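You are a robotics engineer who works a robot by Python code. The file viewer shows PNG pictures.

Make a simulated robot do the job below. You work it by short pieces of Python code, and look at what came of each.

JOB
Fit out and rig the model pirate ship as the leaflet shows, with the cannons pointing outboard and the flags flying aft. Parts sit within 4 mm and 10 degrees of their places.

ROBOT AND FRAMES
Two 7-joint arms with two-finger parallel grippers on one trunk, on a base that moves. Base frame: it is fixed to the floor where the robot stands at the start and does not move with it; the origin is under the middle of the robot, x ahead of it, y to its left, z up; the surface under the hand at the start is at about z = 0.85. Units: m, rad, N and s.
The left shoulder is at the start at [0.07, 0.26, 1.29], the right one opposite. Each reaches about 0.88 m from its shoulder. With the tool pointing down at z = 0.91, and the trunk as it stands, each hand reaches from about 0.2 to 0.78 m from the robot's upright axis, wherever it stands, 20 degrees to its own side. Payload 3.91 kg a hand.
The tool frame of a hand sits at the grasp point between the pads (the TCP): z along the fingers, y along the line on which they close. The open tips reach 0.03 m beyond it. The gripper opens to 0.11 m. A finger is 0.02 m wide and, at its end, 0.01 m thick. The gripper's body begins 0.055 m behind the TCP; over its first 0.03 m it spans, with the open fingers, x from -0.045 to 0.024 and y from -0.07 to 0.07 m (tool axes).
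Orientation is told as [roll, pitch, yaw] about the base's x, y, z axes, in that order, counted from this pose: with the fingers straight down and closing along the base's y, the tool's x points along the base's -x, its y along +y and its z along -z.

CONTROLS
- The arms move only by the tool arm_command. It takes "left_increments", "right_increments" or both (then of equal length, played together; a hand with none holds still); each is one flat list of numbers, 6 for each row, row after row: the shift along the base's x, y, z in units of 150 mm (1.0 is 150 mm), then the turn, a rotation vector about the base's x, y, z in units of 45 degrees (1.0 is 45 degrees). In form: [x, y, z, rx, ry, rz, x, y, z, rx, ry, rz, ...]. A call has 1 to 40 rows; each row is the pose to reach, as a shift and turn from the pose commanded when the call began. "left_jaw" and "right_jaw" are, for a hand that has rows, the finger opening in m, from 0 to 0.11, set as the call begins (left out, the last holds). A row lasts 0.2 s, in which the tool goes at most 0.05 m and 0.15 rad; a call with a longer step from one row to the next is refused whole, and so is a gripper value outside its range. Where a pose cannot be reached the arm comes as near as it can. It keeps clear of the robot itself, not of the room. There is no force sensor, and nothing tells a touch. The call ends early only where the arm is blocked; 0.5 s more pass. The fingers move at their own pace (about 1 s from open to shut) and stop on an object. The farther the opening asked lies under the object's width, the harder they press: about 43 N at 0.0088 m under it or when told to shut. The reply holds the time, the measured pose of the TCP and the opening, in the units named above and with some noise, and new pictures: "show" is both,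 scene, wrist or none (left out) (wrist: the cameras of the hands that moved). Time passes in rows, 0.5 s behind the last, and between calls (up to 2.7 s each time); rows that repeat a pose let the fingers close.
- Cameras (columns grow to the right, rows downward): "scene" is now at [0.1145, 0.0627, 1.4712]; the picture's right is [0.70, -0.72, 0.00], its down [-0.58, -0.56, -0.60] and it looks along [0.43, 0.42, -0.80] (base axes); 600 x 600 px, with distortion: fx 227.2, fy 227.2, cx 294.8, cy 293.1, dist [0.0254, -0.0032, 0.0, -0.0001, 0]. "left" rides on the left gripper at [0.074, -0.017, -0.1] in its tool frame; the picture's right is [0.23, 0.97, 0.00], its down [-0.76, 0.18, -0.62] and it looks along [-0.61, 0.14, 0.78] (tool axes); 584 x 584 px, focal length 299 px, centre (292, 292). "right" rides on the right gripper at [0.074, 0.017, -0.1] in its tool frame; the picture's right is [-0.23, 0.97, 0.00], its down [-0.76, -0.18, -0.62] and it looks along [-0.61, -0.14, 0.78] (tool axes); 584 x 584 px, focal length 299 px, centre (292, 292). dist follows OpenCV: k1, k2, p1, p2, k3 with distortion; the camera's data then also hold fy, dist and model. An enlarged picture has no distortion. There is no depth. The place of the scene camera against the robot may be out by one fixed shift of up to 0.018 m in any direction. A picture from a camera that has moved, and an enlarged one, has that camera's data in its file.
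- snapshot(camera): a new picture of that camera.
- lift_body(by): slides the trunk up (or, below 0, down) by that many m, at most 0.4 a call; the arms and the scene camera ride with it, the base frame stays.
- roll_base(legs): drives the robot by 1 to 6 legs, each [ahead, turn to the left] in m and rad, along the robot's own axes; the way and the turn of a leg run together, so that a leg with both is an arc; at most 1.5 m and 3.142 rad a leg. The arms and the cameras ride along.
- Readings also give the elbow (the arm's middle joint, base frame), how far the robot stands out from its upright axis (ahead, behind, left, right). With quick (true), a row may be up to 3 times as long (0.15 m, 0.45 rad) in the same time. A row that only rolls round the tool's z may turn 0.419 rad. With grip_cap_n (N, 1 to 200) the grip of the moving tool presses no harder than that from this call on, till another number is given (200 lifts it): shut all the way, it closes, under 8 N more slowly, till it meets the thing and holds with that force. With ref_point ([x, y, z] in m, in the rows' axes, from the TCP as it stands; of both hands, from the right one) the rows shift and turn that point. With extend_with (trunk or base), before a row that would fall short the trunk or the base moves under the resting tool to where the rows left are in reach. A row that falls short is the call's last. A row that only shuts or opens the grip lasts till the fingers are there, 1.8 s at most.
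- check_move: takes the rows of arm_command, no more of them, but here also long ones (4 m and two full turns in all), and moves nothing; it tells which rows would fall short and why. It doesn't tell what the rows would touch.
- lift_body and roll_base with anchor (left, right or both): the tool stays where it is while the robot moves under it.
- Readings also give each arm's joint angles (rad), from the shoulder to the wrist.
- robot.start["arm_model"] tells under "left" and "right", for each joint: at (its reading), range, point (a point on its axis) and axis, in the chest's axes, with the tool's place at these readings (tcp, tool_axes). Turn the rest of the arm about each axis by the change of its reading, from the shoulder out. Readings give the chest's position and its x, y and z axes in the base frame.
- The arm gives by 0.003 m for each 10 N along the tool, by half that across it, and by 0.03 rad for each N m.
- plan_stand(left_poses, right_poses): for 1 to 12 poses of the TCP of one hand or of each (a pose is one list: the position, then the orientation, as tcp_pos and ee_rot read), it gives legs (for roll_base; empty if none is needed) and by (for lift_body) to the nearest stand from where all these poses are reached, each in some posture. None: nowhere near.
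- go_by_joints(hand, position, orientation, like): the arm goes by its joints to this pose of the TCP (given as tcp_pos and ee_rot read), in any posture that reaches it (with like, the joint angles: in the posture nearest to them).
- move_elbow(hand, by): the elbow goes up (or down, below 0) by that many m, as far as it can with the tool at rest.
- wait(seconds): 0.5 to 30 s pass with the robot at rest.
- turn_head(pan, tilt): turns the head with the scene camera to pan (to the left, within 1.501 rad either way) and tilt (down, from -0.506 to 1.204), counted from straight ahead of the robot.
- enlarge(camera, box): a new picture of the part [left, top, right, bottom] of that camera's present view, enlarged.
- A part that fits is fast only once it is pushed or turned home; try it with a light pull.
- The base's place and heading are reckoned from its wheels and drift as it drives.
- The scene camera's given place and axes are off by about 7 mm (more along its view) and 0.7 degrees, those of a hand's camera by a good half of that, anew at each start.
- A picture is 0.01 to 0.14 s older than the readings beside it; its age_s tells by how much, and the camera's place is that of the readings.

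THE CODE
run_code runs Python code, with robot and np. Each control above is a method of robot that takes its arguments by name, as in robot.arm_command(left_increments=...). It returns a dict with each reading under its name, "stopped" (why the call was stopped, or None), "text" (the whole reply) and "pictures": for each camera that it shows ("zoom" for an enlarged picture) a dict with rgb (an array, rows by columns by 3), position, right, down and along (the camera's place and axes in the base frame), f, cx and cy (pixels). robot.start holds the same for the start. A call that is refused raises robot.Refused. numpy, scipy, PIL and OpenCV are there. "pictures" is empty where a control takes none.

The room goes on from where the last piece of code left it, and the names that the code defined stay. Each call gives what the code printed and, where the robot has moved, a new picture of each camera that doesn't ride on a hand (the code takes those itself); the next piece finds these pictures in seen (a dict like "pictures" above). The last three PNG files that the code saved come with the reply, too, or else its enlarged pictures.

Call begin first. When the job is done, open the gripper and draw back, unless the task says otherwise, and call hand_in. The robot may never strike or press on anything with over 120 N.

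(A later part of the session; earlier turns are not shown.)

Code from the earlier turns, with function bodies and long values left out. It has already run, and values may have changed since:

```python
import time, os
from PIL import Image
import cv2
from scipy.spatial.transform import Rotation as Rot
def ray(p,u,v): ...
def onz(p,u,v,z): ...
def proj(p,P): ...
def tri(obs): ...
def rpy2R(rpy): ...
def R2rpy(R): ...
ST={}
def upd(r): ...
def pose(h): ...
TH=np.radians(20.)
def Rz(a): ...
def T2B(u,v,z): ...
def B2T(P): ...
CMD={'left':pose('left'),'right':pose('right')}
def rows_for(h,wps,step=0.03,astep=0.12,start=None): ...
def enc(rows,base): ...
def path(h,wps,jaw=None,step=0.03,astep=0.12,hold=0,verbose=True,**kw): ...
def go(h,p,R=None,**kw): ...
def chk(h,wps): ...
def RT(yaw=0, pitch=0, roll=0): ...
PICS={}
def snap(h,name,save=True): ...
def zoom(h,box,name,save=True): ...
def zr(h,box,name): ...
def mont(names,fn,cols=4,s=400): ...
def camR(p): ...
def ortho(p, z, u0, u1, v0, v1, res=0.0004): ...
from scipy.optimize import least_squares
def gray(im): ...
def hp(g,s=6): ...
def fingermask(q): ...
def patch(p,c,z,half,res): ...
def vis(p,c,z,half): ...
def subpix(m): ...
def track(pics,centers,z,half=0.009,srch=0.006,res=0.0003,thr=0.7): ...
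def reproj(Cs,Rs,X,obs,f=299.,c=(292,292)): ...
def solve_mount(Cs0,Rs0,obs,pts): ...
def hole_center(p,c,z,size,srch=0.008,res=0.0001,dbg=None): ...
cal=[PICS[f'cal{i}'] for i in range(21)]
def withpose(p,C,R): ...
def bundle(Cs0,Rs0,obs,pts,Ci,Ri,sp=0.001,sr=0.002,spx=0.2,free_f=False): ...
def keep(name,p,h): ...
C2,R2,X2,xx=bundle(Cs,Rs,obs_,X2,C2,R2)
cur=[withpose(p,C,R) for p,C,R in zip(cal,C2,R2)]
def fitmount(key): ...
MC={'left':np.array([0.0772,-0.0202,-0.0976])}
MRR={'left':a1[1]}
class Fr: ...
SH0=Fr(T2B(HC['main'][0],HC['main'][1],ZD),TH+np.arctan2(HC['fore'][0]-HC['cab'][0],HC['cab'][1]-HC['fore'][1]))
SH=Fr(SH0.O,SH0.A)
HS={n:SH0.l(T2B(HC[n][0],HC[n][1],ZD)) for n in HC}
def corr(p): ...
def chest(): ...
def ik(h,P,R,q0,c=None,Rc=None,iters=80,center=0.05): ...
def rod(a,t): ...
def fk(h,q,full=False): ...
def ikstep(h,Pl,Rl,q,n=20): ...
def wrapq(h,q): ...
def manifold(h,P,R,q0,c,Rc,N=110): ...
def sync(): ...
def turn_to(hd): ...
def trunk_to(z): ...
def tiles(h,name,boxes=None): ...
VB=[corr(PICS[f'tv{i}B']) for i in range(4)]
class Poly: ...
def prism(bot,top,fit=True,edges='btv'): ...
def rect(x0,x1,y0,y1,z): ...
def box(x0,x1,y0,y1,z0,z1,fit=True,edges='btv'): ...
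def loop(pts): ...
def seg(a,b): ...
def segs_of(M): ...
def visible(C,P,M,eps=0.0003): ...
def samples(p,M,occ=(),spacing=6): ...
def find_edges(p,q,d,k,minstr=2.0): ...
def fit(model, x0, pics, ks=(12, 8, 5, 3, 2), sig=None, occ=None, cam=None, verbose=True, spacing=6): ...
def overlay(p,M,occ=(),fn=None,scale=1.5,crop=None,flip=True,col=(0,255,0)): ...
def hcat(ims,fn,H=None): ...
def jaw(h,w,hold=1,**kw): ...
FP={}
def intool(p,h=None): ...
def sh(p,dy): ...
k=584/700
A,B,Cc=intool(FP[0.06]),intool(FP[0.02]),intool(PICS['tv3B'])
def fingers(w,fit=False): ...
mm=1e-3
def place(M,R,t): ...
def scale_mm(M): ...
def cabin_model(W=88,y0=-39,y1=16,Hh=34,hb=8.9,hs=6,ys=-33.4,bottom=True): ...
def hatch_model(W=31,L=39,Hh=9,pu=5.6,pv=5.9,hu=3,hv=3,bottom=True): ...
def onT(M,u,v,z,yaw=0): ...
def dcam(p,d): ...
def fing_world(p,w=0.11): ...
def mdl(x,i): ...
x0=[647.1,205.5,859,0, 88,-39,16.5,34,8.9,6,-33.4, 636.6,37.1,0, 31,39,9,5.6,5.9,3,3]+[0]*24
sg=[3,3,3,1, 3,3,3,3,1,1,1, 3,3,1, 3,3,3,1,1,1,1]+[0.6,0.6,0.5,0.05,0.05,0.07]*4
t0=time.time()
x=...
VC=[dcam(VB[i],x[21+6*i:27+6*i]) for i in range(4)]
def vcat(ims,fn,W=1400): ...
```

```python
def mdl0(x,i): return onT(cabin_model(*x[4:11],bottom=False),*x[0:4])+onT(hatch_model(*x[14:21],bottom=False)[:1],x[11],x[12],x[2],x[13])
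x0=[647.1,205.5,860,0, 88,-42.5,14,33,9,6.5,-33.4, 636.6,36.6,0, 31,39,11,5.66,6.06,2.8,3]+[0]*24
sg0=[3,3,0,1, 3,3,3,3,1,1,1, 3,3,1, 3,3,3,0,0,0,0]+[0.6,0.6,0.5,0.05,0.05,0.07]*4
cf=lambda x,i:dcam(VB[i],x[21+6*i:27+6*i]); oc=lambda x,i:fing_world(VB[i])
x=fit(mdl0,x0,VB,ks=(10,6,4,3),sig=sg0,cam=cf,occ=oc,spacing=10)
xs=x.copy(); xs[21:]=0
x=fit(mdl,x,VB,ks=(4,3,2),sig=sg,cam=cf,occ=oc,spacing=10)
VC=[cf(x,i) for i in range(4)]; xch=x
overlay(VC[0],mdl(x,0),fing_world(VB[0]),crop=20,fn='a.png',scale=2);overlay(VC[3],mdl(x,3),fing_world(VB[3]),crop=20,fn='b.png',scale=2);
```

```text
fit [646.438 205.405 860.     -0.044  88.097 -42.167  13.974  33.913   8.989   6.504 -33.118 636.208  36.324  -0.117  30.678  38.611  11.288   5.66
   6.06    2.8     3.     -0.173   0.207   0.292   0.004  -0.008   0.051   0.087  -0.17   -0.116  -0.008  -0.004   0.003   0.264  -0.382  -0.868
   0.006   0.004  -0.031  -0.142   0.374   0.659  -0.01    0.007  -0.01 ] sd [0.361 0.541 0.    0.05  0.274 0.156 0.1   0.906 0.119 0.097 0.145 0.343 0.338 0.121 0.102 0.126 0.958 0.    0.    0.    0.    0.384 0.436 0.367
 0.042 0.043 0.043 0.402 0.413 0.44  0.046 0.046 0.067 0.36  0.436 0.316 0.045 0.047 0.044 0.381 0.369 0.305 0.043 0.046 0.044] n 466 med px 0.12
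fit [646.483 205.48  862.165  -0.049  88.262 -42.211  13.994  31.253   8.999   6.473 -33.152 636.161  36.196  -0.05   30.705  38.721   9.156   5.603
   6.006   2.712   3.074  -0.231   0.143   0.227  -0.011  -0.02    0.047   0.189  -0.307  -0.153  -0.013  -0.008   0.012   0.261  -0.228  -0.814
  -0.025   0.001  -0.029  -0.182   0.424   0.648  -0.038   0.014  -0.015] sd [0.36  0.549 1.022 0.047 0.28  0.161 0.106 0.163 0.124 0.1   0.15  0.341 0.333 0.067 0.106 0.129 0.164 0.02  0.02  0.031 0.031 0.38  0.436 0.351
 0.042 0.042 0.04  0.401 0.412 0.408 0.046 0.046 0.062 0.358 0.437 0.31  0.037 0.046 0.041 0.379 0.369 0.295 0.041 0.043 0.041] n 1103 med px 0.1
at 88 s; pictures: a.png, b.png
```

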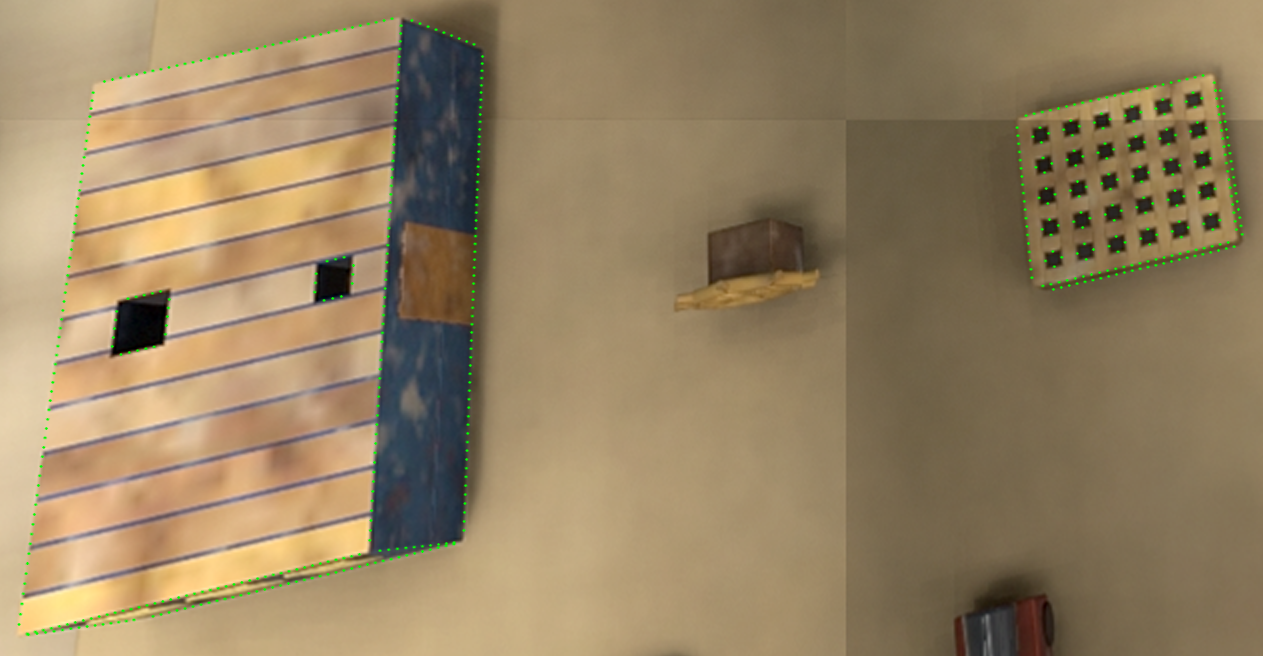

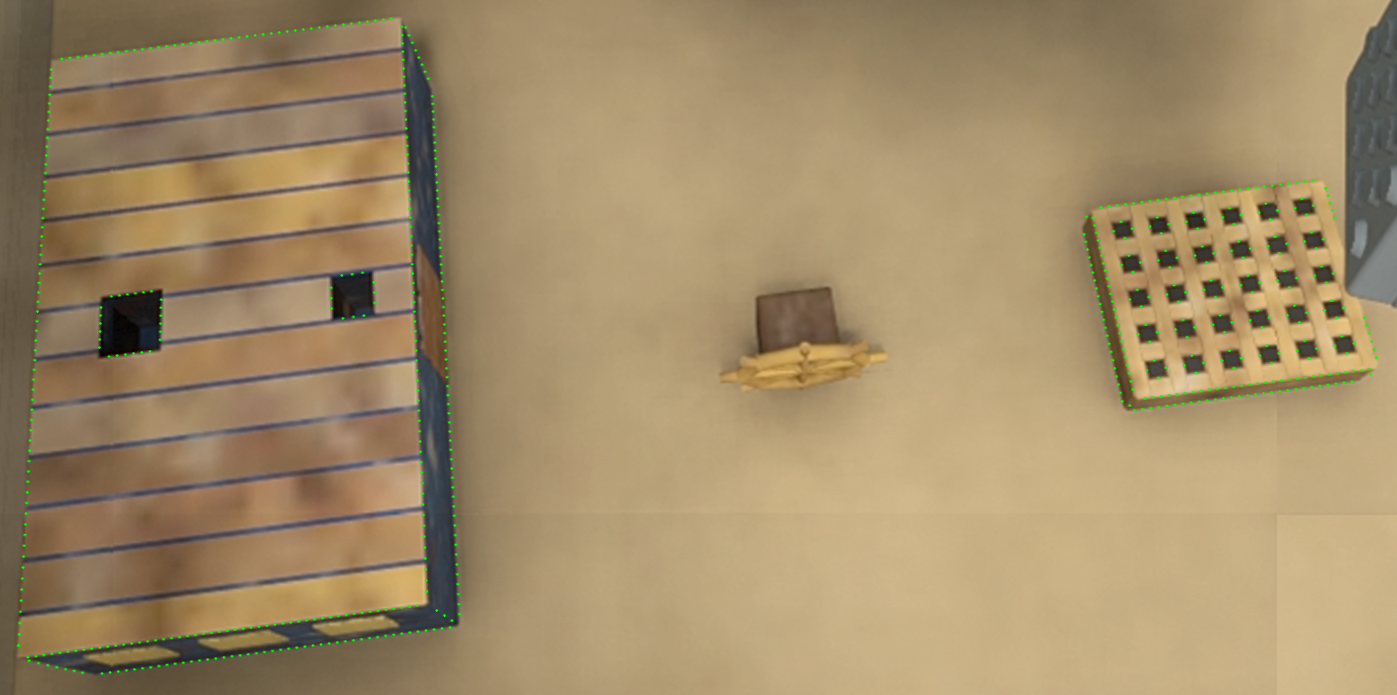

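```python
SC=1.002
MX0,MX1,MY0,MY1,MRES=-0.066,0.066,-0.25,0.19,0.0002
def inship(p,F=None):
    F=F or SH; return withpose(p,F.l(p['position']),F.R.T@camR(p))
def orthoL(p,z,x0,x1,y0,y1,res,img=None):
    # p already in the local frame; rows = x increasing, cols = y increasing
    xs=x0+np.arange(int(round((x1-x0)/res)))*res; ys=y0+np.arange(int(round((y1-y0)/res)))*res
    Y,X=np.meshgrid(ys,xs); P=np.c_[X.ravel(),Y.ravel(),np.full(X.size,z)]
    q=proj(p,P).astype(np.float32); dep=(P-p['position'])@p['along']; q[dep<0.01]=-10
    im=cv2.remap(p['rgb'] if img is None else img,q[:,0].reshape(X.shape),q[:,1].reshape(X.shape),cv2.INTER_CUBIC)
    return im,q.reshape(*X.shape,2),P.reshape(*X.shape,3)
def silmask(p,M,grow=3):
    H,W=p['rgb'].shape[:2]; m=np.zeros((H,W),np.uint8)
    for b in M:
        if not b.F: continue
        V=b.V; dep=(V-p['position'])@p['along']
        if dep.max()<0.005: continue
        if dep.min()<0.005:
            pts=[v for v,d in zip(V,dep) if d>=0.005]
            for i in range(len(V)):
                for j in range(len(V)):
                    if dep[i]>=0.005 and dep[j]<0.005: pts.append(V[i]+(V[j]-V[i])*(dep[i]-0.005)/(dep[i]-dep[j]))
            V=np.array(pts)
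        q=np.clip(proj(p,V),-2e4,2e4).astype(np.int32); cv2.fillConvexPoly(m,cv2.convexHull(q),1)
    return cv2.dilate(m,np.ones((2*grow+1,2*grow+1),np.uint8))
def hand_occ(p,w):
    M=fingers(w)+[box(-0.045,0.024,-0.12,0.12,-0.095,-0.055,False)]
    for s in(1,-1):
        a,b=sorted([s*(w/2),s*(w/2+0.02)]); M.append(box(-0.014,0.014,a,b,-0.056,-0.04,False))
    R=camR(p)@MRR[p['hand']].T; return place(M,R,p['position']-R@MC[p['hand']])
acc=0;accc=0;ws=0
for p in cur:
    q=inship(p,SH0); q=withpose(q,q['position']/SC,camR(q))
    im,uv,P=orthoL(q,0,MX0,MX1,MY0,MY1,MRES)
    ok=(1-silmask(q,hand_occ(q,0.11),5)).astype(np.uint8); ok[:3]=0;ok[-3:]=0;ok[:,:3]=0;ok[:,-3:]=0
    dt=np.minimum(cv2.distanceTransform(ok,cv2.DIST_L2,3)/25,1)
    w=cv2.remap(dt,uv[...,0],uv[...,1],cv2.INTER_LINEAR)
    J=np.abs(np.gradient(uv[...,0],axis=0)*np.gradient(uv[...,1],axis=1)-np.gradient(uv[...,0],axis=1)*np.gradient(uv[...,1],axis=0))
    w=w**2*np.minimum(J,1)**3
    acc=acc+gray(im)*0+w*hp(gray(im),10); accc=accc+w[...,None]*im; ws=ws+w
MAP=(acc/np.maximum(ws,1e-12)).astype(np.float32); MAPC=np.clip(accc/np.maximum(ws,1e-12)[...,None],0,255).astype(np.uint8)
HS={n:v/SC for n,v in HS.items()}
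Image.fromarray(MAPC[::-1,::-1][:,:1950]).save('a.png')
```

```text
at 88 s; pictures: a.png
```

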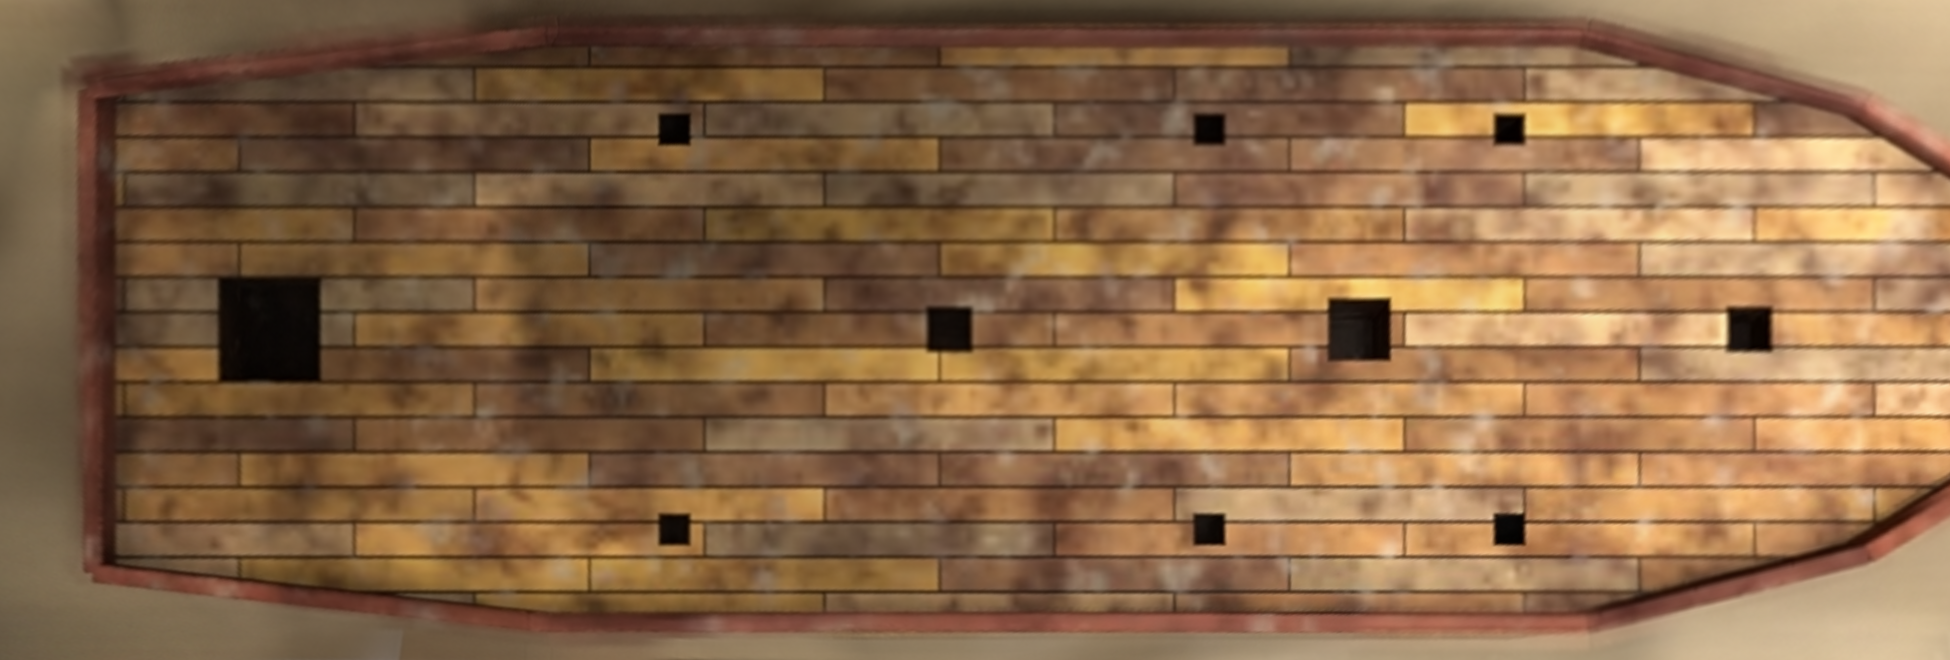

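```python
DECK=np.array([(46,166),(56,80),(56,-127),(42,-182),(8,-212),(-8,-212),(-42,-182),(-56,-127),(-56,80),(-46,166)],np.float32)
_dm=np.zeros(MAP.shape,np.uint8); cv2.fillPoly(_dm,[np.c_[(DECK[:,1]*mm-MY0)/MRES,(DECK[:,0]*mm-MX0)/MRES].astype(np.int32)],1); DMASK=cv2.erode(_dm,np.ones((21,21),np.uint8))
PLACED={}
def placed_polys(): return [m for M in PLACED.values() for m in M]
def match_deck(q,occ,half,srch,ds,thr,stepf=1.3):
    res=MRES*ds
    im,uv,P=orthoL(q,0,MX0,MX1,MY0,MY1,res)
    ok=(1-silmask(q,occ,3)).astype(np.uint8); ok[:2]=0;ok[-2:]=0;ok[:,:2]=0;ok[:,-2:]=0
    val=cv2.remap(ok,uv[...,0],uv[...,1],cv2.INTER_NEAREST)
    I=hp(gray(im),10/ds) if ds==1 else hp(gray(im),6)
    Mp=MAP if ds==1 else hp(gray(cv2.GaussianBlur(MAPC,(0,0),ds*0.4)[::ds,::ds]),6)
    dm=DMASK[::ds,::ds]; H=min(I.shape[0],Mp.shape[0]);W=min(I.shape[1],Mp.shape[1])
    h=int(half/res);s=int(srch/res); pad=s
    Mp=cv2.copyMakeBorder(Mp,pad,pad,pad,pad,cv2.BORDER_CONSTANT,value=0); X=[];U=[]
    for r in range(h,H-h,int(h*stepf)):
        for c in range(h,W-h,int(h*stepf)):
            if not val[r-h:r+h+1,c-h:c+h+1].all() or not dm[r-h:r+h+1,c-h:c+h+1].all(): continue
            m=subpix(cv2.matchTemplate(Mp[r-h:r+h+1+2*s,c-h:c+h+1+2*s],I[r-h:r+h+1,c-h:c+h+1],cv2.TM_CCOEFF_NORMED))
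            if m is None or m[2]<thr: continue
            X.append((MX0+(r+m[1]-s)*res,MY0+(c+m[0]-s)*res,0)); U.append(uv[r,c])
    return np.array(X,float),np.array(U,float)
def pnp(q,X,U,c=0.3,sp=0.003,sr=0.01,q0=None):
    q0=q0 or q; C0,R0=q0['position'],camR(q0); S=q['f']/299.
    def pp(x): return withpose(q,C0+x[:3]*1e-3,cv2.Rodrigues(x[3:]*1e-3)[0]@R0)
    def f(x):
        e=(proj(pp(x),X)-U)/S; n=np.linalg.norm(e,axis=1)+1e-9
        return np.r_[(e*(np.sqrt(c*c*np.log1p((n/c)**2))/n)[:,None]).ravel()/0.1,x[:3]*1e-3/sp,x[3:]*1e-3/sr]
    x0=np.r_[(q['position']-C0)*1e3,cv2.Rodrigues(camR(q)@R0.T)[0].ravel()*1e3]
    s=least_squares(f,x0); o=pp(s.x); e=np.linalg.norm(proj(o,X)-U,axis=1)/S
    o['cov']=np.linalg.inv(s.jac.T@s.jac)
    return o,e
def loc(p,occ=(),coarse=False,w=None,verbose=True,start=None):
    q0=inship(corr(p)); q=start or q0; w=ST[p['hand']+'_gripper_width'] if w is None and p['hand']!='scene' else w
    def O(q):
        M=placed_polys()
        if p['hand']!='scene':
            R=camR(q)@MRR[p['hand']].T; M=M+hand_occ(q,w)+place(occ,R,q['position']-R@MC[p['hand']])
        return M
    if coarse:
        X,U=match_deck(q,O(q),0.010,0.016,3,0.6,0.8)
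        P=np.array([onz(q,*u,0) for u in U]); A,inl=cv2.estimateAffinePartial2D(P[:,:2]*1e3,X[:,:2]*1e3,ransacReprojThreshold=1.0); inl=inl.ravel()>0
        if verbose: print('coarse',inl.sum(),'/',len(inl))
        q,e=pnp(q,X[inl],U[inl],c=5,sp=0.02,sr=0.01)
    for half,srch in((0.006,0.003),(0.005,0.001)):
        X,U=match_deck(q,O(q),half,srch,1,0.6)
        if len(X)<6: print('loc: too few',len(X)); q=dict(q0); q['n']=0; return q
        q,e=pnp(q,X,U,c=2 if srch>0.002 else 0.2,q0=q0,sp=0.02 if coarse else 0.003,sr=0.01 if coarse else 0.003)
        q,e=pnp(q,X,U,c=0.2,q0=q0,sp=0.02 if coarse else 0.003,sr=0.01 if coarse else 0.003)
    q['n']=int((e<0.4).sum()); q['q0']=q0
    if verbose: print('loc n',q['n'],'/',len(e),'med',round(float(np.median(e)),3),'d mm',np.round((q['position']-q0['position'])*1e3,2),'d deg',np.round(np.degrees(cv2.Rodrigues(camR(q)@camR(q0).T)[0].ravel()),2),'sd',np.round(np.sqrt(np.diag(q['cov']))[:3],2))
    return q
def toolof(q):
    R=camR(q)@MRR[q['hand']].T; return q['position']-R@MC[q['hand']],R
t0=time.time()
for i in(0,5,9,20):
    q=loc(cal[i],w=0.11,coarse=True); print((q['position']-SH0.l(C2[i])/SC)*1e3)
print(time.time()-t0)
```

```text
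coarse 487 / 487
loc n 715 / 715 med 0.047 d mm [ 0.36 -0.39 -1.07] d deg [ 0.01 -0.03  0.05] sd [0.08 0.02 0.01]
[-0.0856  0.0064  0.0012]
coarse 344 / 345
loc n 490 / 503 med 0.061 d mm [ 0.02 -0.94 -0.01] d deg [ 0.   -0.07  0.02] sd [0.1  0.05 0.03]
[-0.1501  0.0266  0.0029]
coarse 448 / 448
loc n 646 / 651 med 0.05 d mm [-0.25  0.36 -0.93] d deg [ 0.02 -0.06  0.03] sd [0.05 0.02 0.02]
[-0.1343 -0.023   0.0271]
coarse 455 / 456
loc n 677 / 680 med 0.043 d mm [-0.08 -0.63 -0.6 ] d deg [-0.04  0.05 -0.1 ] sd [0.03 0.01 0.01]
[-0.054  -0.0153 -0.0181]
17.764415740966797
at 88 s; pictures: none, as the robot has not moved
```

```python
def inv(T): return (-T[1].T@T[0],T[1].T)
def mul(A,B): return (A[0]+A[1]@B[0],A[1]@B[1])
def rv(R): return np.degrees(cv2.Rodrigues(R)[0].ravel())
def rvm(v): return cv2.Rodrigues(np.radians(np.array(v,float)))[0]
BASECAM=dict(f=299.,cx=291.5,cy=291.5,rgb=np.zeros((584,584,3),np.uint8))
def boxfor(q,V,margin=10,minsz=98):
    u=proj(q,V)+0.5; lo,hi=u.min(0)-margin,u.max(0)+margin; c=(lo+hi)/2; s=min(max((hi-lo).max(),minsz),584)
    c=np.clip(c,s/2,584-s/2); return [c[0]-s/2,c[1]-s/2,c[0]+s/2,c[1]+s/2]
def toolcam(h='left'): return withpose(dict(BASECAM,hand=h),MC[h],MRR[h])
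def allV(M): return np.vstack([m.V for m in M if m.fit])
def look_part(M,G,name='_p',margin=10,V=None):
    V=(allV(M) if V is None else V)@G[1].T+G[0]
    return intool(zoom('left',boxfor(toolcam(),V,margin),name,save=False))
def fit_part(ps,M,G0,sp=(2,2,2),sr=(0.2,0.2,0.5),ks=(16,10,6,3,2),w=None,coarse=None,verbose=True,occ=()):
    # rotation about the part's own axes, shift in the part's own axes
    if isinstance(ps,dict): ps=[ps]
    w=ST['left_gripper_width'] if w is None else w
    GG=lambda x:(G0[0]+G0[1]@(np.array(x[:3])*mm),G0[1]@rvm(x[3:6]))
    oc=lambda x,i:fingers(w)+place(occ,*GG(x)[::-1])
    x=fit(lambda x,i:place(M,*GG(x)[::-1]),[0]*6,ps,ks=ks,sig=list(sp)+list(sr),occ=oc,verbose=verbose) if coarse is None else None
    if coarse is not None:
        x=fit(lambda x,i:place(coarse,*GG(x)[::-1]),[0]*6,ps,ks=ks[:-1],sig=list(sp)+list(sr),occ=oc,verbose=False)
        x=fit2(lambda x,i:place(M,*GG(x)[::-1]),x,[0]*6,ps,ks=ks[-2:],sig=list(sp)+list(sr),occ=oc,verbose=verbose)
    return GG(x)
def fit2(model,xs,x0,pics,ks,sig,occ=None,cam=None,verbose=True,spacing=6):
    x0=np.array(x0,float);x=np.array(xs,float);sig=np.array(sig,float);free=sig>0
    cam=cam or (lambda x,i:pics[i])
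    for k in ks:
        D=[]
        for i,p0 in enumerate(pics):
            p=cam(x,i); idx,ts,q,d=samples(p,model(x,i),occ(x,i) if occ else (),spacing)
            if len(idx)==0: D.append(None);continue
            e,n,w=find_edges(p0,q,d,k); D.append((idx,ts,e,n,w))
        def res(y,raw=False):
            xx=x.copy();xx[free]=y;out=[]
            for i,dd in enumerate(D):
                if dd is None: continue
                idx,ts,e,n,w=dd;S=segs_of(model(xx,i));P=S[idx,0]+(S[idx,1]-S[idx,0])*ts[:,None]
                r=((proj(cam(xx,i),P)-e)*n).sum(1)
                if raw: out.append(r[w>0]); continue
                c=max(0.5,k/3); out.append(w*np.sign(r)*np.sqrt(c*c*np.log1p((r/c)**2))/0.7)
            return np.concatenate(out+([] if raw else [(y-x0[free])/sig[free]]))
        def jac(y):
            r0=res(y); return np.array([(res(y+1e-4*np.eye(len(y))[j])-r0)/1e-4 for j in range(len(y))]).T
        y=x[free].copy(); s=least_squares(lambda d:res(y+d),np.zeros(len(y)),jac=lambda d:jac(y+d),max_nfev=12); x[free]=y+s.x
    r=res(x[free],True); sd=np.zeros(len(x)); sd[free]=np.sqrt(np.diag(np.linalg.pinv(s.jac.T@s.jac)))
    LASTFIT.update(n=len(r),med=float(np.median(np.abs(r))),sd=sd,x=x,good=float((np.abs(r)<1).mean()))
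    if verbose: print('fit',np.round(x,2),'sd',np.round(sd,2),'n',len(r),'med px',round(LASTFIT['med'],2),'good',round(LASTFIT['good'],2))
    return x
LASTFIT={}
def fit(model,x0,pics,ks=(12,8,5,3,2),sig=None,occ=None,cam=None,verbose=True,spacing=6):
    return fit2(model,x0,x0,pics,ks,sig if sig is not None else [1e3]*len(x0),occ,cam,verbose,spacing)
def show_part(p,M,G,fn=None,scale=1.5):
    return overlay(p,place(M,G[1],G[0]),fingers(ST['left_gripper_width']),fn=fn,scale=scale)
def toolest(p): return toolof(corr(PICS[p] if isinstance(p,str) else p))
HATCH=hatch_model(30.6,38.6,9.1,5.6,6.0,2.7,3.06); HATCH0=HATCH[:1]
CABIN=cabin_model(88,-42,14,31.2,9,6.47,-33)
Wp=(T2B(0.6362,0.0362,0.8622),Rz(TH))
tgt=(T2B(0.6362,0.0362,0.8622+0.0015+0.0295),RT(-90))
Gd=mul(inv(tgt),Wp)
wp=[(tgt[0]+[0,0,0.1],tgt[1]),(tgt[0]+[0,0,0.02],tgt[1])]
print(chk('left',wp))
r=path('left',wp,jaw=0.05,hold=2)
G0=mul(inv(pose('left')),Wp)
p=look_part(HATCH,G0); G=fit_part(p,HATCH,G0,coarse=HATCH0); show_part(p,HATCH,G,'a.png')
print(G[0]*1e3,Gd[0]*1e3,ST['left_joint angles'])
```

```text
every row is in reach
left at T [0.6355 0.0355 0.9117] err mm [-0.7 -0.7 -1.5] rot err [-0.11  0.06  0.16] w 0.0504
fit [-1.14 -0.04  1.07  0.08 -0.05 -0.05] sd [0.01 0.03 0.04 0.05 0.05 0.02] n 744 med px 0.39 good 0.87
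[ 0.7589 -0.3579 48.4301] [ 0.  0. 31.] [0.166, 1.765, -0.661, 2.077, -1.045, -0.058, 1.475]
at 92 s; pictures: scene, a.png
```

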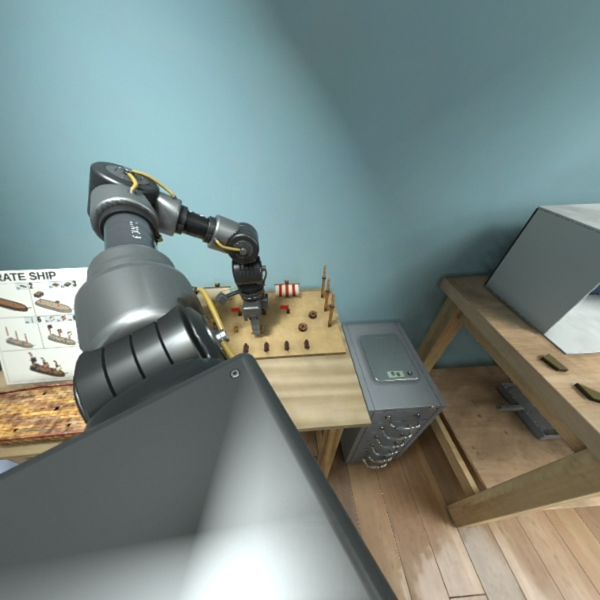

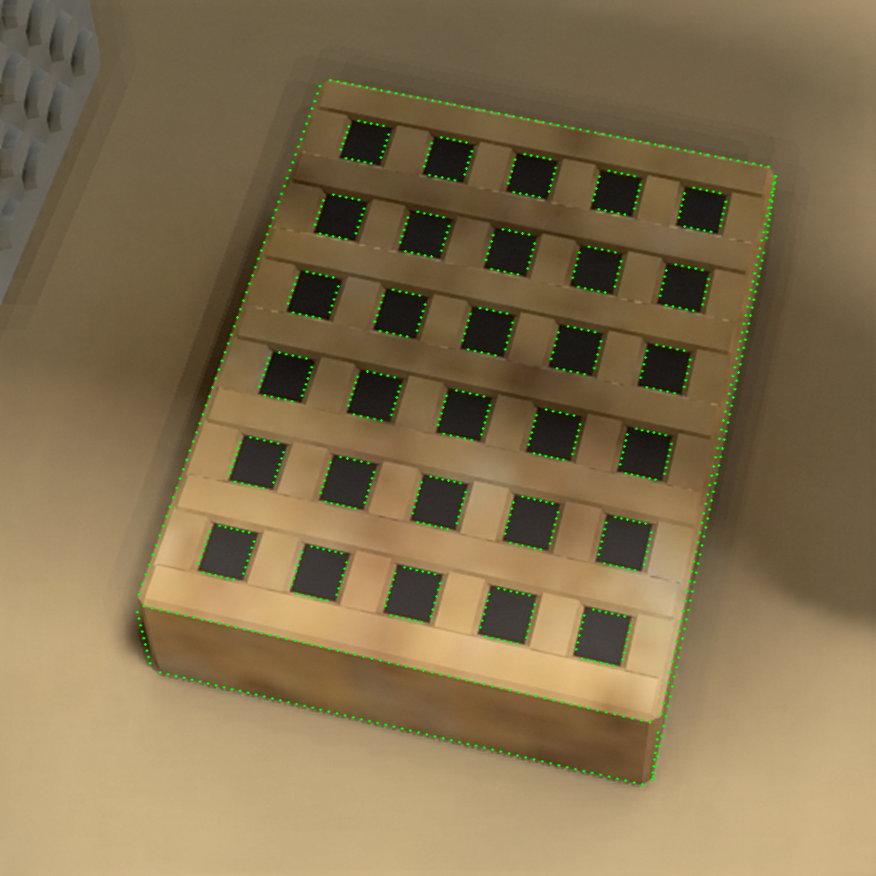

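```python
def orth(R): U,_,V=np.linalg.svd(R); return U@V
def servo_part(M,G,Gd,coarse=None,dz=0,step=0.01,tol=0.25,n=3,ks=(16,10,6,3,2),occ=(),V=None,**kw):
    # bring part pose in tool frame from G to Gd (part's own z offset by -dz => hover)
    Gt=mul(Gd,(np.array([0,0,-dz]),np.eye(3)))
    for it in range(n):
        T=mul(CMD['left'],mul(G,inv(Gt)))
        r=go('left',T[0],orth(T[1]),step=step,hold=2,verbose=False)
        if r.get('bad'): return G,None
        p=look_part(M,Gt,V=V); G=fit_part(p,M,Gt,coarse=coarse,ks=ks,occ=occ,**kw)
        e=Gt[1].T@(G[0]-Gt[0])*1e3; er=rv(Gt[1].T@G[1]); print('  part err',np.round(e,2),np.round(er,2))
        if np.abs(e[:2]).max()<tol and abs(e[2])<2*tol and np.abs(er).max()<0.3: break
    return G,p
G,p=servo_part(HATCH,G,Gd,HATCH0,dz=0.004,n=1)
G,p=servo_part(HATCH,G,Gd,HATCH0)
show_part(p,HATCH,G,'a.png'); print(pose('left')[0])
```

```text
fit [ 1.54 -1.92 -4.47  1.46 -0.57  0.55] sd [0.01 0.04 0.06 0.05 0.07 0.04] n 418 med px 0.42 good 0.7
  part err [ 1.54 -1.92 -4.47] [ 1.46 -0.57  0.55]
fit [ 0.75 -0.61 -2.38  0.75  0.02 -0.05] sd [0.01 0.04 0.07 0.05 0.06 0.03] n 432 med px 0.41 good 0.74
  part err [ 0.75 -0.61 -2.38] [ 0.75  0.02 -0.05]
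fit [ 0.9  -0.74 -2.91 -0.41 -0.5   0.42] sd [0.01 0.04 0.06 0.05 0.07 0.04] n 433 med px 0.55 good 0.67
  part err [ 0.9  -0.74 -2.91] [-0.41 -0.5   0.42]
fit [ 0.93 -1.03 -2.89 -0.44 -0.63 -0.09] sd [0.01 0.04 0.06 0.05 0.07 0.04] n 437 med px 0.55 good 0.69
  part err [ 0.93 -1.03 -2.89] [-0.44 -0.63 -0.09]
[0.587  0.2507 0.8927]
at 95 s; pictures: scene, a.png
```

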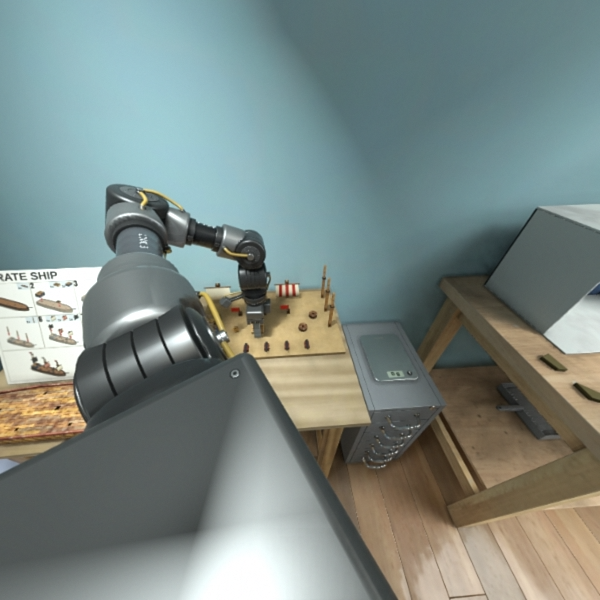

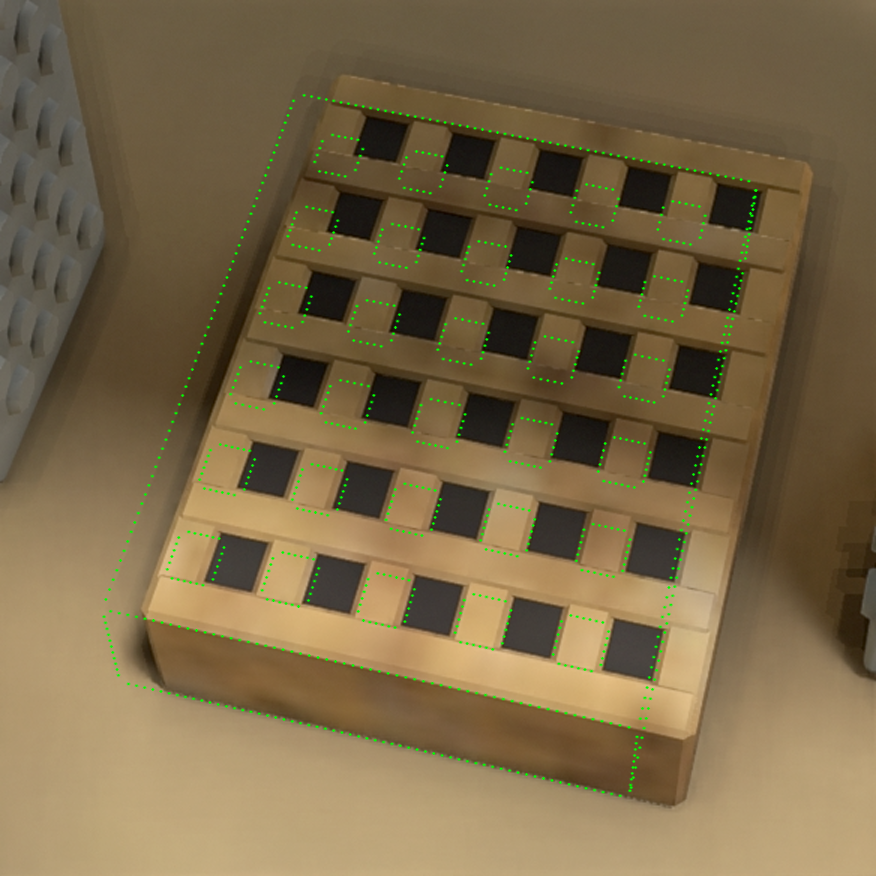

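```python
print('cmd',B2T(CMD['left'][0]),rv(CMD['left'][1]@RT(-90).T),'read',B2T(pose('left')[0]),rv(pose('left')[1]@RT(-90).T))
r=go('left',tgt[0]+[0,0,0.012],tgt[1],hold=2,step=0.01)
G0=mul(inv(pose('left')),Wp)
p=look_part(HATCH,G0); show_part(p,HATCH,G0,'a.png'); snap('left','b')
```

```text
cmd [0.6385 0.0328 0.886 ] [ 2.2626 -0.4155  0.7184] read [0.6373 0.0348 0.8927] [2.1312 0.8449 0.3867]
left at T [0.6379 0.0365 0.9045] err mm [ 1.7  0.3 -0.7] rot err [ 0.17  0.06 -0.19] w 0.0504
at 96 s; pictures: scene, a.png, b.png
```

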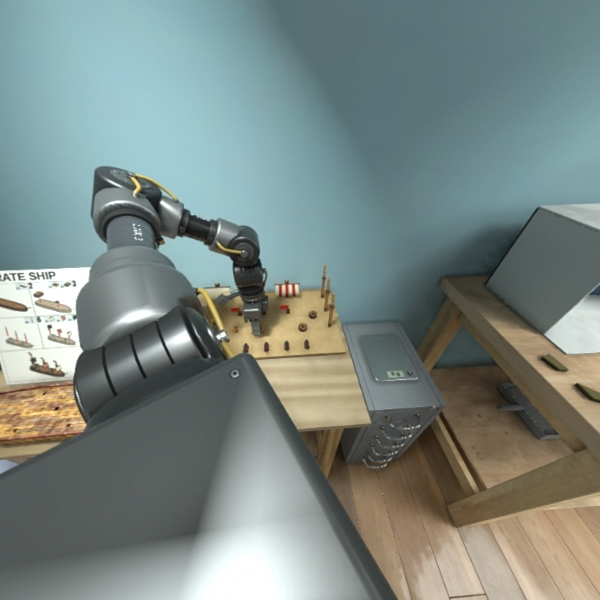

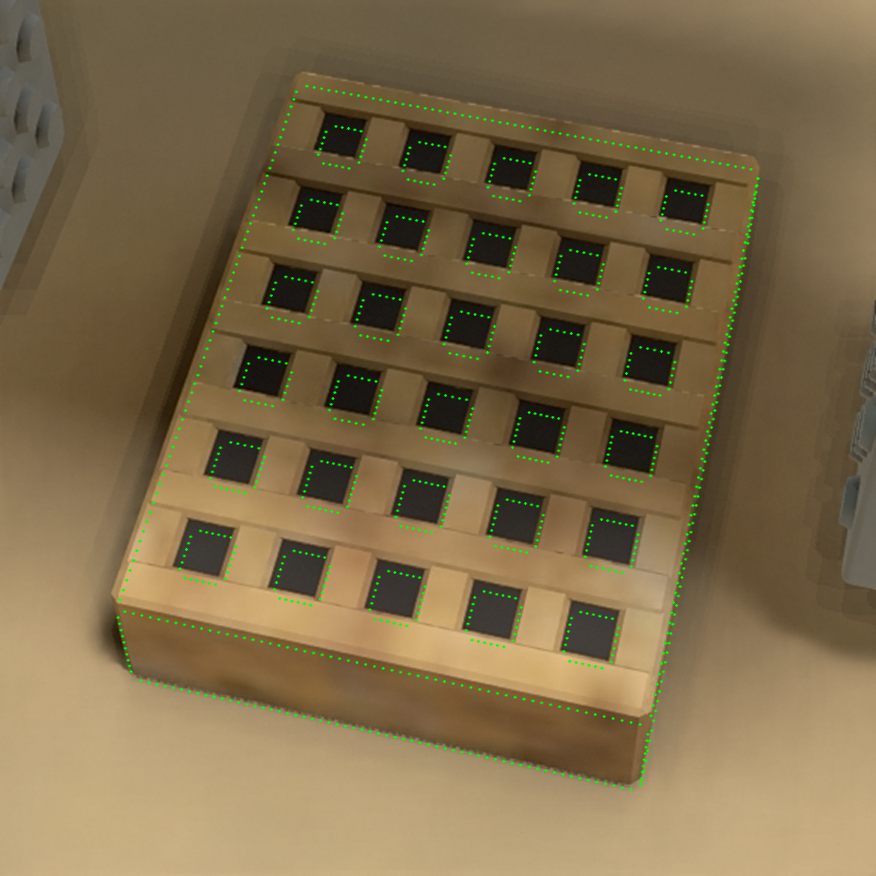

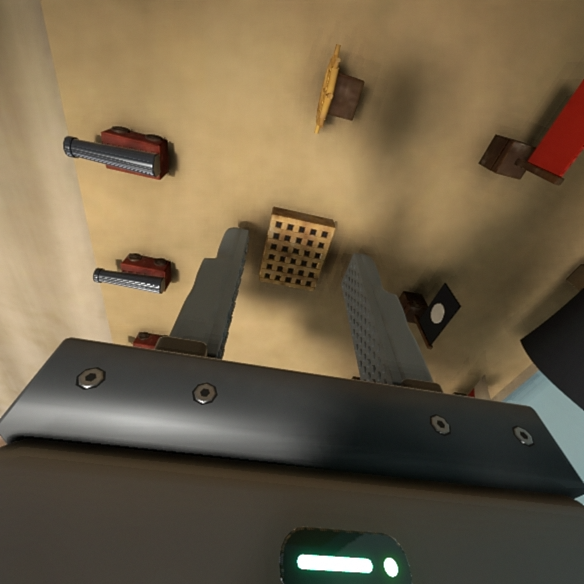

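```python
def shift_search(p,M,occ,R=40,cap=10,sigma=1.6):
    idx,ts,q,d=samples(p,M,occ,spacing=8)
    if len(q)>500: k=np.linspace(0,len(q)-1,500).astype(int); q,d=q[k],d[k]
    if 'sq' not in p: p['sq']=(np.sqrt(p['rgb'].astype(np.float32)+10)*18).astype(np.float32)
    g=cv2.GaussianBlur(p['sq'],(0,0),sigma); gx=cv2.Sobel(g,cv2.CV_32F,1,0,ksize=1)/2; gy=cv2.Sobel(g,cv2.CV_32F,0,1,ksize=1)/2
    gx=cv2.copyMakeBorder(gx,R,R,R,R,cv2.BORDER_CONSTANT,value=0);gy=cv2.copyMakeBorder(gy,R,R,R,R,cv2.BORDER_CONSTANT,value=0)
    S=np.zeros((2*R+1,2*R+1),np.float32)
    for (x,y),(a,b) in zip(np.round(q).astype(int),d):
        X=gx[y:y+2*R+1,x:x+2*R+1];Y=gy[y:y+2*R+1,x:x+2*R+1]
        n=np.linalg.norm(-b*X+a*Y,axis=2);t=np.linalg.norm(a*X+b*Y,axis=2)
        S+=np.tanh(np.maximum(n-t,0)/(cap*0.5))
    S/=len(q); _,mx,_,(x,y)=cv2.minMaxLoc(S)
    return np.array([x-R,y-R],float),mx
def fit_part(ps,M,G0,sp=(2,2,0.7),sr=(0.15,0.15,0.5),ks=(6,4,2.5),w=None,coarse=None,verbose=True,occ=(),srch=3.0):
    if isinstance(ps,dict): ps=[ps]
    w=ST['left_gripper_width'] if w is None else w
    GG=lambda x:(G0[0]+G0[1]@(np.array(x[:3])*mm),G0[1]@rvm(x[3:6]))
    oc=lambda x,i:fingers(w)+place(occ,*GG(x)[::-1]); md=lambda x,i:place(M,*GG(x)[::-1])
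    x=np.zeros(6)
    if srch:
        p=ps[0]; c=allV(M).mean(0); u0=proj(p,G0[0]+G0[1]@c)[0]
        J=np.array([proj(p,G0[0]+G0[1]@(c+e*mm))[0]-u0 for e in np.eye(3)]).T
        s,sc=shift_search(p,md(x,0),oc(x,0),R=int(min(90,srch*np.linalg.norm(J,axis=0).max())))
        W=np.diag(np.array(sp,float)**2); x[:3]=W@J.T@np.linalg.solve(J@W@J.T+1e-3*np.eye(2),s)
        LASTFIT['score']=sc
    x=fit2(md,x,[0]*6,ps,ks=ks,sig=list(sp)+list(sr),occ=oc,verbose=verbose)
    return GG(x)
def servo_part(M,G,Gd,dz=0,step=0.01,tol=0.25,n=3,zmin=None,V=None,good=0.6,rot=(0,0,1),**kw):
    Gt=mul(Gd,(np.array([0,0,-dz]),np.eye(3))); p=None
    for it in range(n):
        # only the asked rotation axes (part frame) are corrected
        Gm=(G[0],Gt[1]@rvm(rv(Gt[1].T@G[1])*np.array(rot)))
        T=mul(CMD['left'],mul(Gm,inv(Gt)))
        if zmin is not None and T[0][2]<zmin: print('z limited',T[0][2]); T[0][2]=zmin
        r=go('left',T[0],orth(T[1]),step=step,hold=2,verbose=False)
        if r.get('bad'): raise RuntimeError('move failed')
        p=look_part(M,Gt,V=V); G=fit_part(p,M,Gt,**kw)
        e=Gt[1].T@(G[0]-Gt[0])*1e3; er=rv(Gt[1].T@G[1]); print('  part err',np.round(e,2),np.round(er,2),'tcp z',pose('left')[0][2],'cmd',round(CMD['left'][0][2],4))
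        if LASTFIT['good']<good or np.abs(e).max()>3.5 or np.abs(er).max()>2: show_part(p,M,G,'bad.png'); raise RuntimeError('doubtful fit')
        if np.abs(e[:2]).max()<tol and abs(e[2])<2*tol and abs(er[2])<0.4: break
    return G,p
G=fit_part(p,HATCH,G0); print(LASTFIT['score'])
G,p=servo_part(HATCH,G,Gd,dz=0.003,n=2,zmin=0.8925)
show_part(p,HATCH,G,'a.png')
```

```text
fit [-0.    0.63  2.27  0.12 -0.13 -0.02] sd [0.01 0.03 0.04 0.04 0.04 0.02] n 789 med px 0.43 good 0.79
0.8270745277404785
fit [-0.51 -0.04 -0.24 -0.09 -0.08 -0.34] sd [0.01 0.03 0.04 0.04 0.04 0.02] n 761 med px 0.37 good 0.85
  part err [-0.51 -0.04 -0.24] [-0.09 -0.08 -0.34] tcp z 0.8979 cmd 0.8992
fit [-0.69  0.04 -0.07 -0.07 -0.1   0.15] sd [0.01 0.03 0.04 0.04 0.04 0.02] n 782 med px 0.4 good 0.82
  part err [-0.69  0.04 -0.07] [-0.07 -0.1   0.15] tcp z 0.8978 cmd 0.8989
at 98 s; pictures: scene, a.png
```

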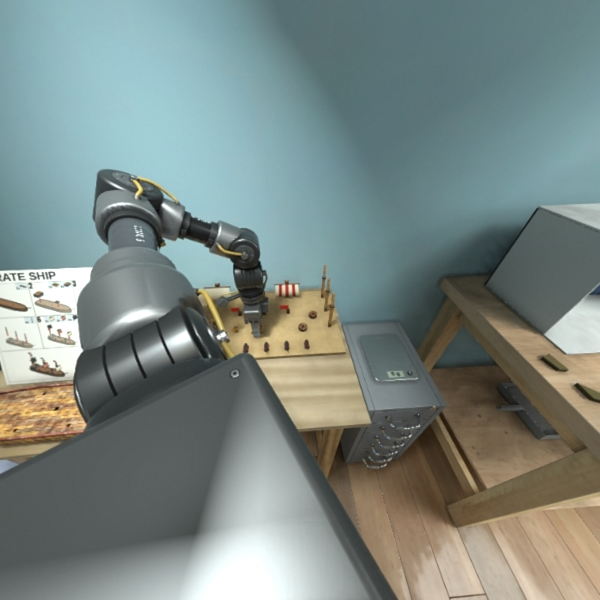

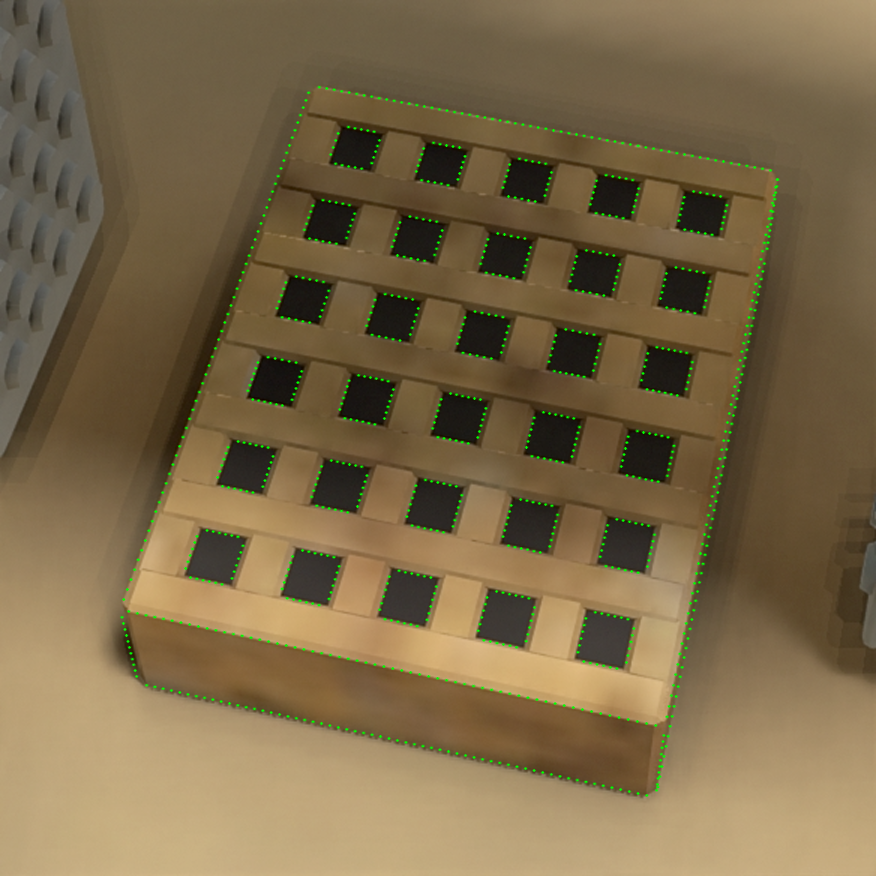

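```python
c0=CMD['left']; Gc=G; log=[]
seq=[(0,0,0),(-.4,0,0),(-.8,0,0),(-1.2,0,0),(-1.6,0,0),(-2,0,0),(-1.6,0,0),(-1.2,0,0),(-.8,0,0),(-.4,0,0),(0,0,0),(0,.4,0),(0,.8,0),(0,1.2,0),(0,.8,0),(0,.4,0),(0,0,0),(0,0,0)]
for d in seq:
    go('left',c0[0]+T2B(*d)*mm,c0[1],hold=2,verbose=False)
    p=look_part(HATCH,Gc); Gc=fit_part(p,HATCH,Gc,verbose=False)
    T=inv(Gc); print(d,'true',np.round(T[0]*1e3,2),np.round(rv(T[1]@Gd[1]),2),'read',np.round(B2T(pose('left')[0]-c0[0])*1e3,1),'cam',np.round(B2T(toolest('_p')[0]-c0[0])*1e3,1),ST['left_joint angles'],ST['chest position'][2])
```

```text
(0, 0, 0) true [ 0.75 -0.08 34.02] [ 0.07  0.11 -0.16] read [ 1.8  0.4 -1.2] cam [ 3.5 -0.2 -1.6] [0.147, 1.733, -0.665, 2.056, -1.04, -0.086, 1.456] 1.2399
(-0.4, 0, 0) true [-0.12  0.01 33.86] [ 0.11  0.1  -0.17] read [ 1.1  0.4 -2.2] cam [ 1.4 -0.  -0.6] [0.147, 1.735, -0.667, 2.059, -1.038, -0.087, 1.457] 1.2399
(-0.8, 0, 0) true [-0.92  0.12 33.67] [ 0.13  0.08 -0.17] read [ 0.3 -0.1 -1.4] cam [ 1.9 -0.5 -2.3] [0.147, 1.735, -0.668, 2.063, -1.037, -0.089, 1.459] 1.2399
(-1.2, 0, 0) true [-0.84  0.14 34.48] [ 0.12  0.1  -0.16] read [ 1.7  0.  -1.2] cam [ 1.5  0.2 -0.6] [0.147, 1.737, -0.667, 2.063, -1.038, -0.087, 1.459] 1.2399
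(-1.6, 0, 0) true [-0.71  0.13 34.48] [ 0.12  0.09 -0.16] read [ 1.9  0.1 -1.2] cam [ 1.6  0.1 -0.6] [0.147, 1.737, -0.667, 2.063, -1.038, -0.087, 1.459] 1.2399
(-2, 0, 0) true [-1.58  0.22 34.25] [ 0.14  0.09 -0.17] read [-0.5 -0.  -0.4] cam [ 1.8  0.1 -0.2] [0.147, 1.737, -0.668, 2.065, -1.037, -0.089, 1.461] 1.2399
(-1.6, 0, 0) true [-1.5   0.24 34.28] [ 0.13  0.1  -0.16] read [-0.4  0.1 -0.4] cam [ 1.9  0.1 -0.1] [0.147, 1.737, -0.668, 2.065, -1.037, -0.089, 1.461] 1.2399
(-1.2, 0, 0) true [-1.53  0.22 34.29] [ 0.14  0.09 -0.16] read [-0.4  0.1 -0.4] cam [ 1.8  0.1 -0.1] [0.147, 1.737, -0.668, 2.065, -1.037, -0.089, 1.461] 1.2399
(-0.8, 0, 0) true [-0.21  0.14 34.07] [ 0.12  0.1  -0.15] read [ 1.4 -0.1 -0. ] cam [ 1.1 -0.7 -1.8] [0.147, 1.735, -0.667, 2.059, -1.038, -0.087, 1.457] 1.2399
(-0.4, 0, 0) true [-0.22  0.11 34.79] [ 0.09  0.11 -0.16] read [ 1.5 -0.1 -1. ] cam [ 1.9 -0.1 -0.6] [0.147, 1.737, -0.667, 2.061, -1.038, -0.086, 1.457] 1.2399
(0, 0, 0) true [-0.11  0.14 34.89] [ 0.11  0.09 -0.16] read [ 1.6 -0.  -1. ] cam [ 2.  -0.1 -0.5] [0.147, 1.737, -0.667, 2.061, -1.038, -0.086, 1.457] 1.2399
(0, 0.4, 0) true [-0.12  0.15 34.86] [ 0.1   0.1  -0.17] read [ 1.6 -0.  -1. ] cam [ 2.  -0.1 -0.5] [0.147, 1.737, -0.667, 2.061, -1.038, -0.086, 1.457] 1.2399
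(0, 0.8, 0) true [ 0.11  0.16 34.65] [ 0.11  0.09 -0.16] read [ 1.8 -0.  -1.2] cam [ 2.2 -0.1 -0.8] [0.147, 1.737, -0.667, 2.059, -1.038, -0.086, 1.457] 1.2399
(0, 1.2, 0) true [ 0.19  1.09 34.31] [ 0.11  0.12 -0.16] read [ 1.1  0.8 -2.5] cam [ 2.2  1.1 -1.3] [0.147, 1.738, -0.672, 2.059, -1.033, -0.084, 1.456] 1.2399
(0, 0.8, 0) true [ 0.32  0.24 35.1 ] [ 0.09  0.1  -0.16] read [ 2.1 -0.1 -0.8] cam [ 1.7  0.7 -1.1] [0.147, 1.738, -0.667, 2.059, -1.038, -0.084, 1.457] 1.2399
(0, 0.4, 0) true [ 0.31  0.24 35.03] [ 0.09  0.11 -0.16] read [ 2.1 -0.1 -0.9] cam [ 1.7  0.7 -1.1] [0.147, 1.738, -0.667, 2.059, -1.038, -0.084, 1.457] 1.2399
(0, 0, 0) true [ 0.55 -0.8  34.86] [ 0.08  0.09 -0.15] read [ 2.2 -0.3 -0.7] cam [ 2.3 -1.4 -1.2] [0.147, 1.733, -0.661, 2.058, -1.045, -0.086, 1.457] 1.2399
(0, 0, 0) true [ 0.4  -0.76 34.8 ] [ 0.09  0.1  -0.16] read [ 2.1 -0.2 -0.7] cam [ 2.2 -1.3 -1.3] [0.147, 1.733, -0.661, 2.058, -1.045, -0.086, 1.457] 1.2399
at 110 s; pictures: scene, 232_zoom.png, 234_zoom.png, 236_zoom.png
```

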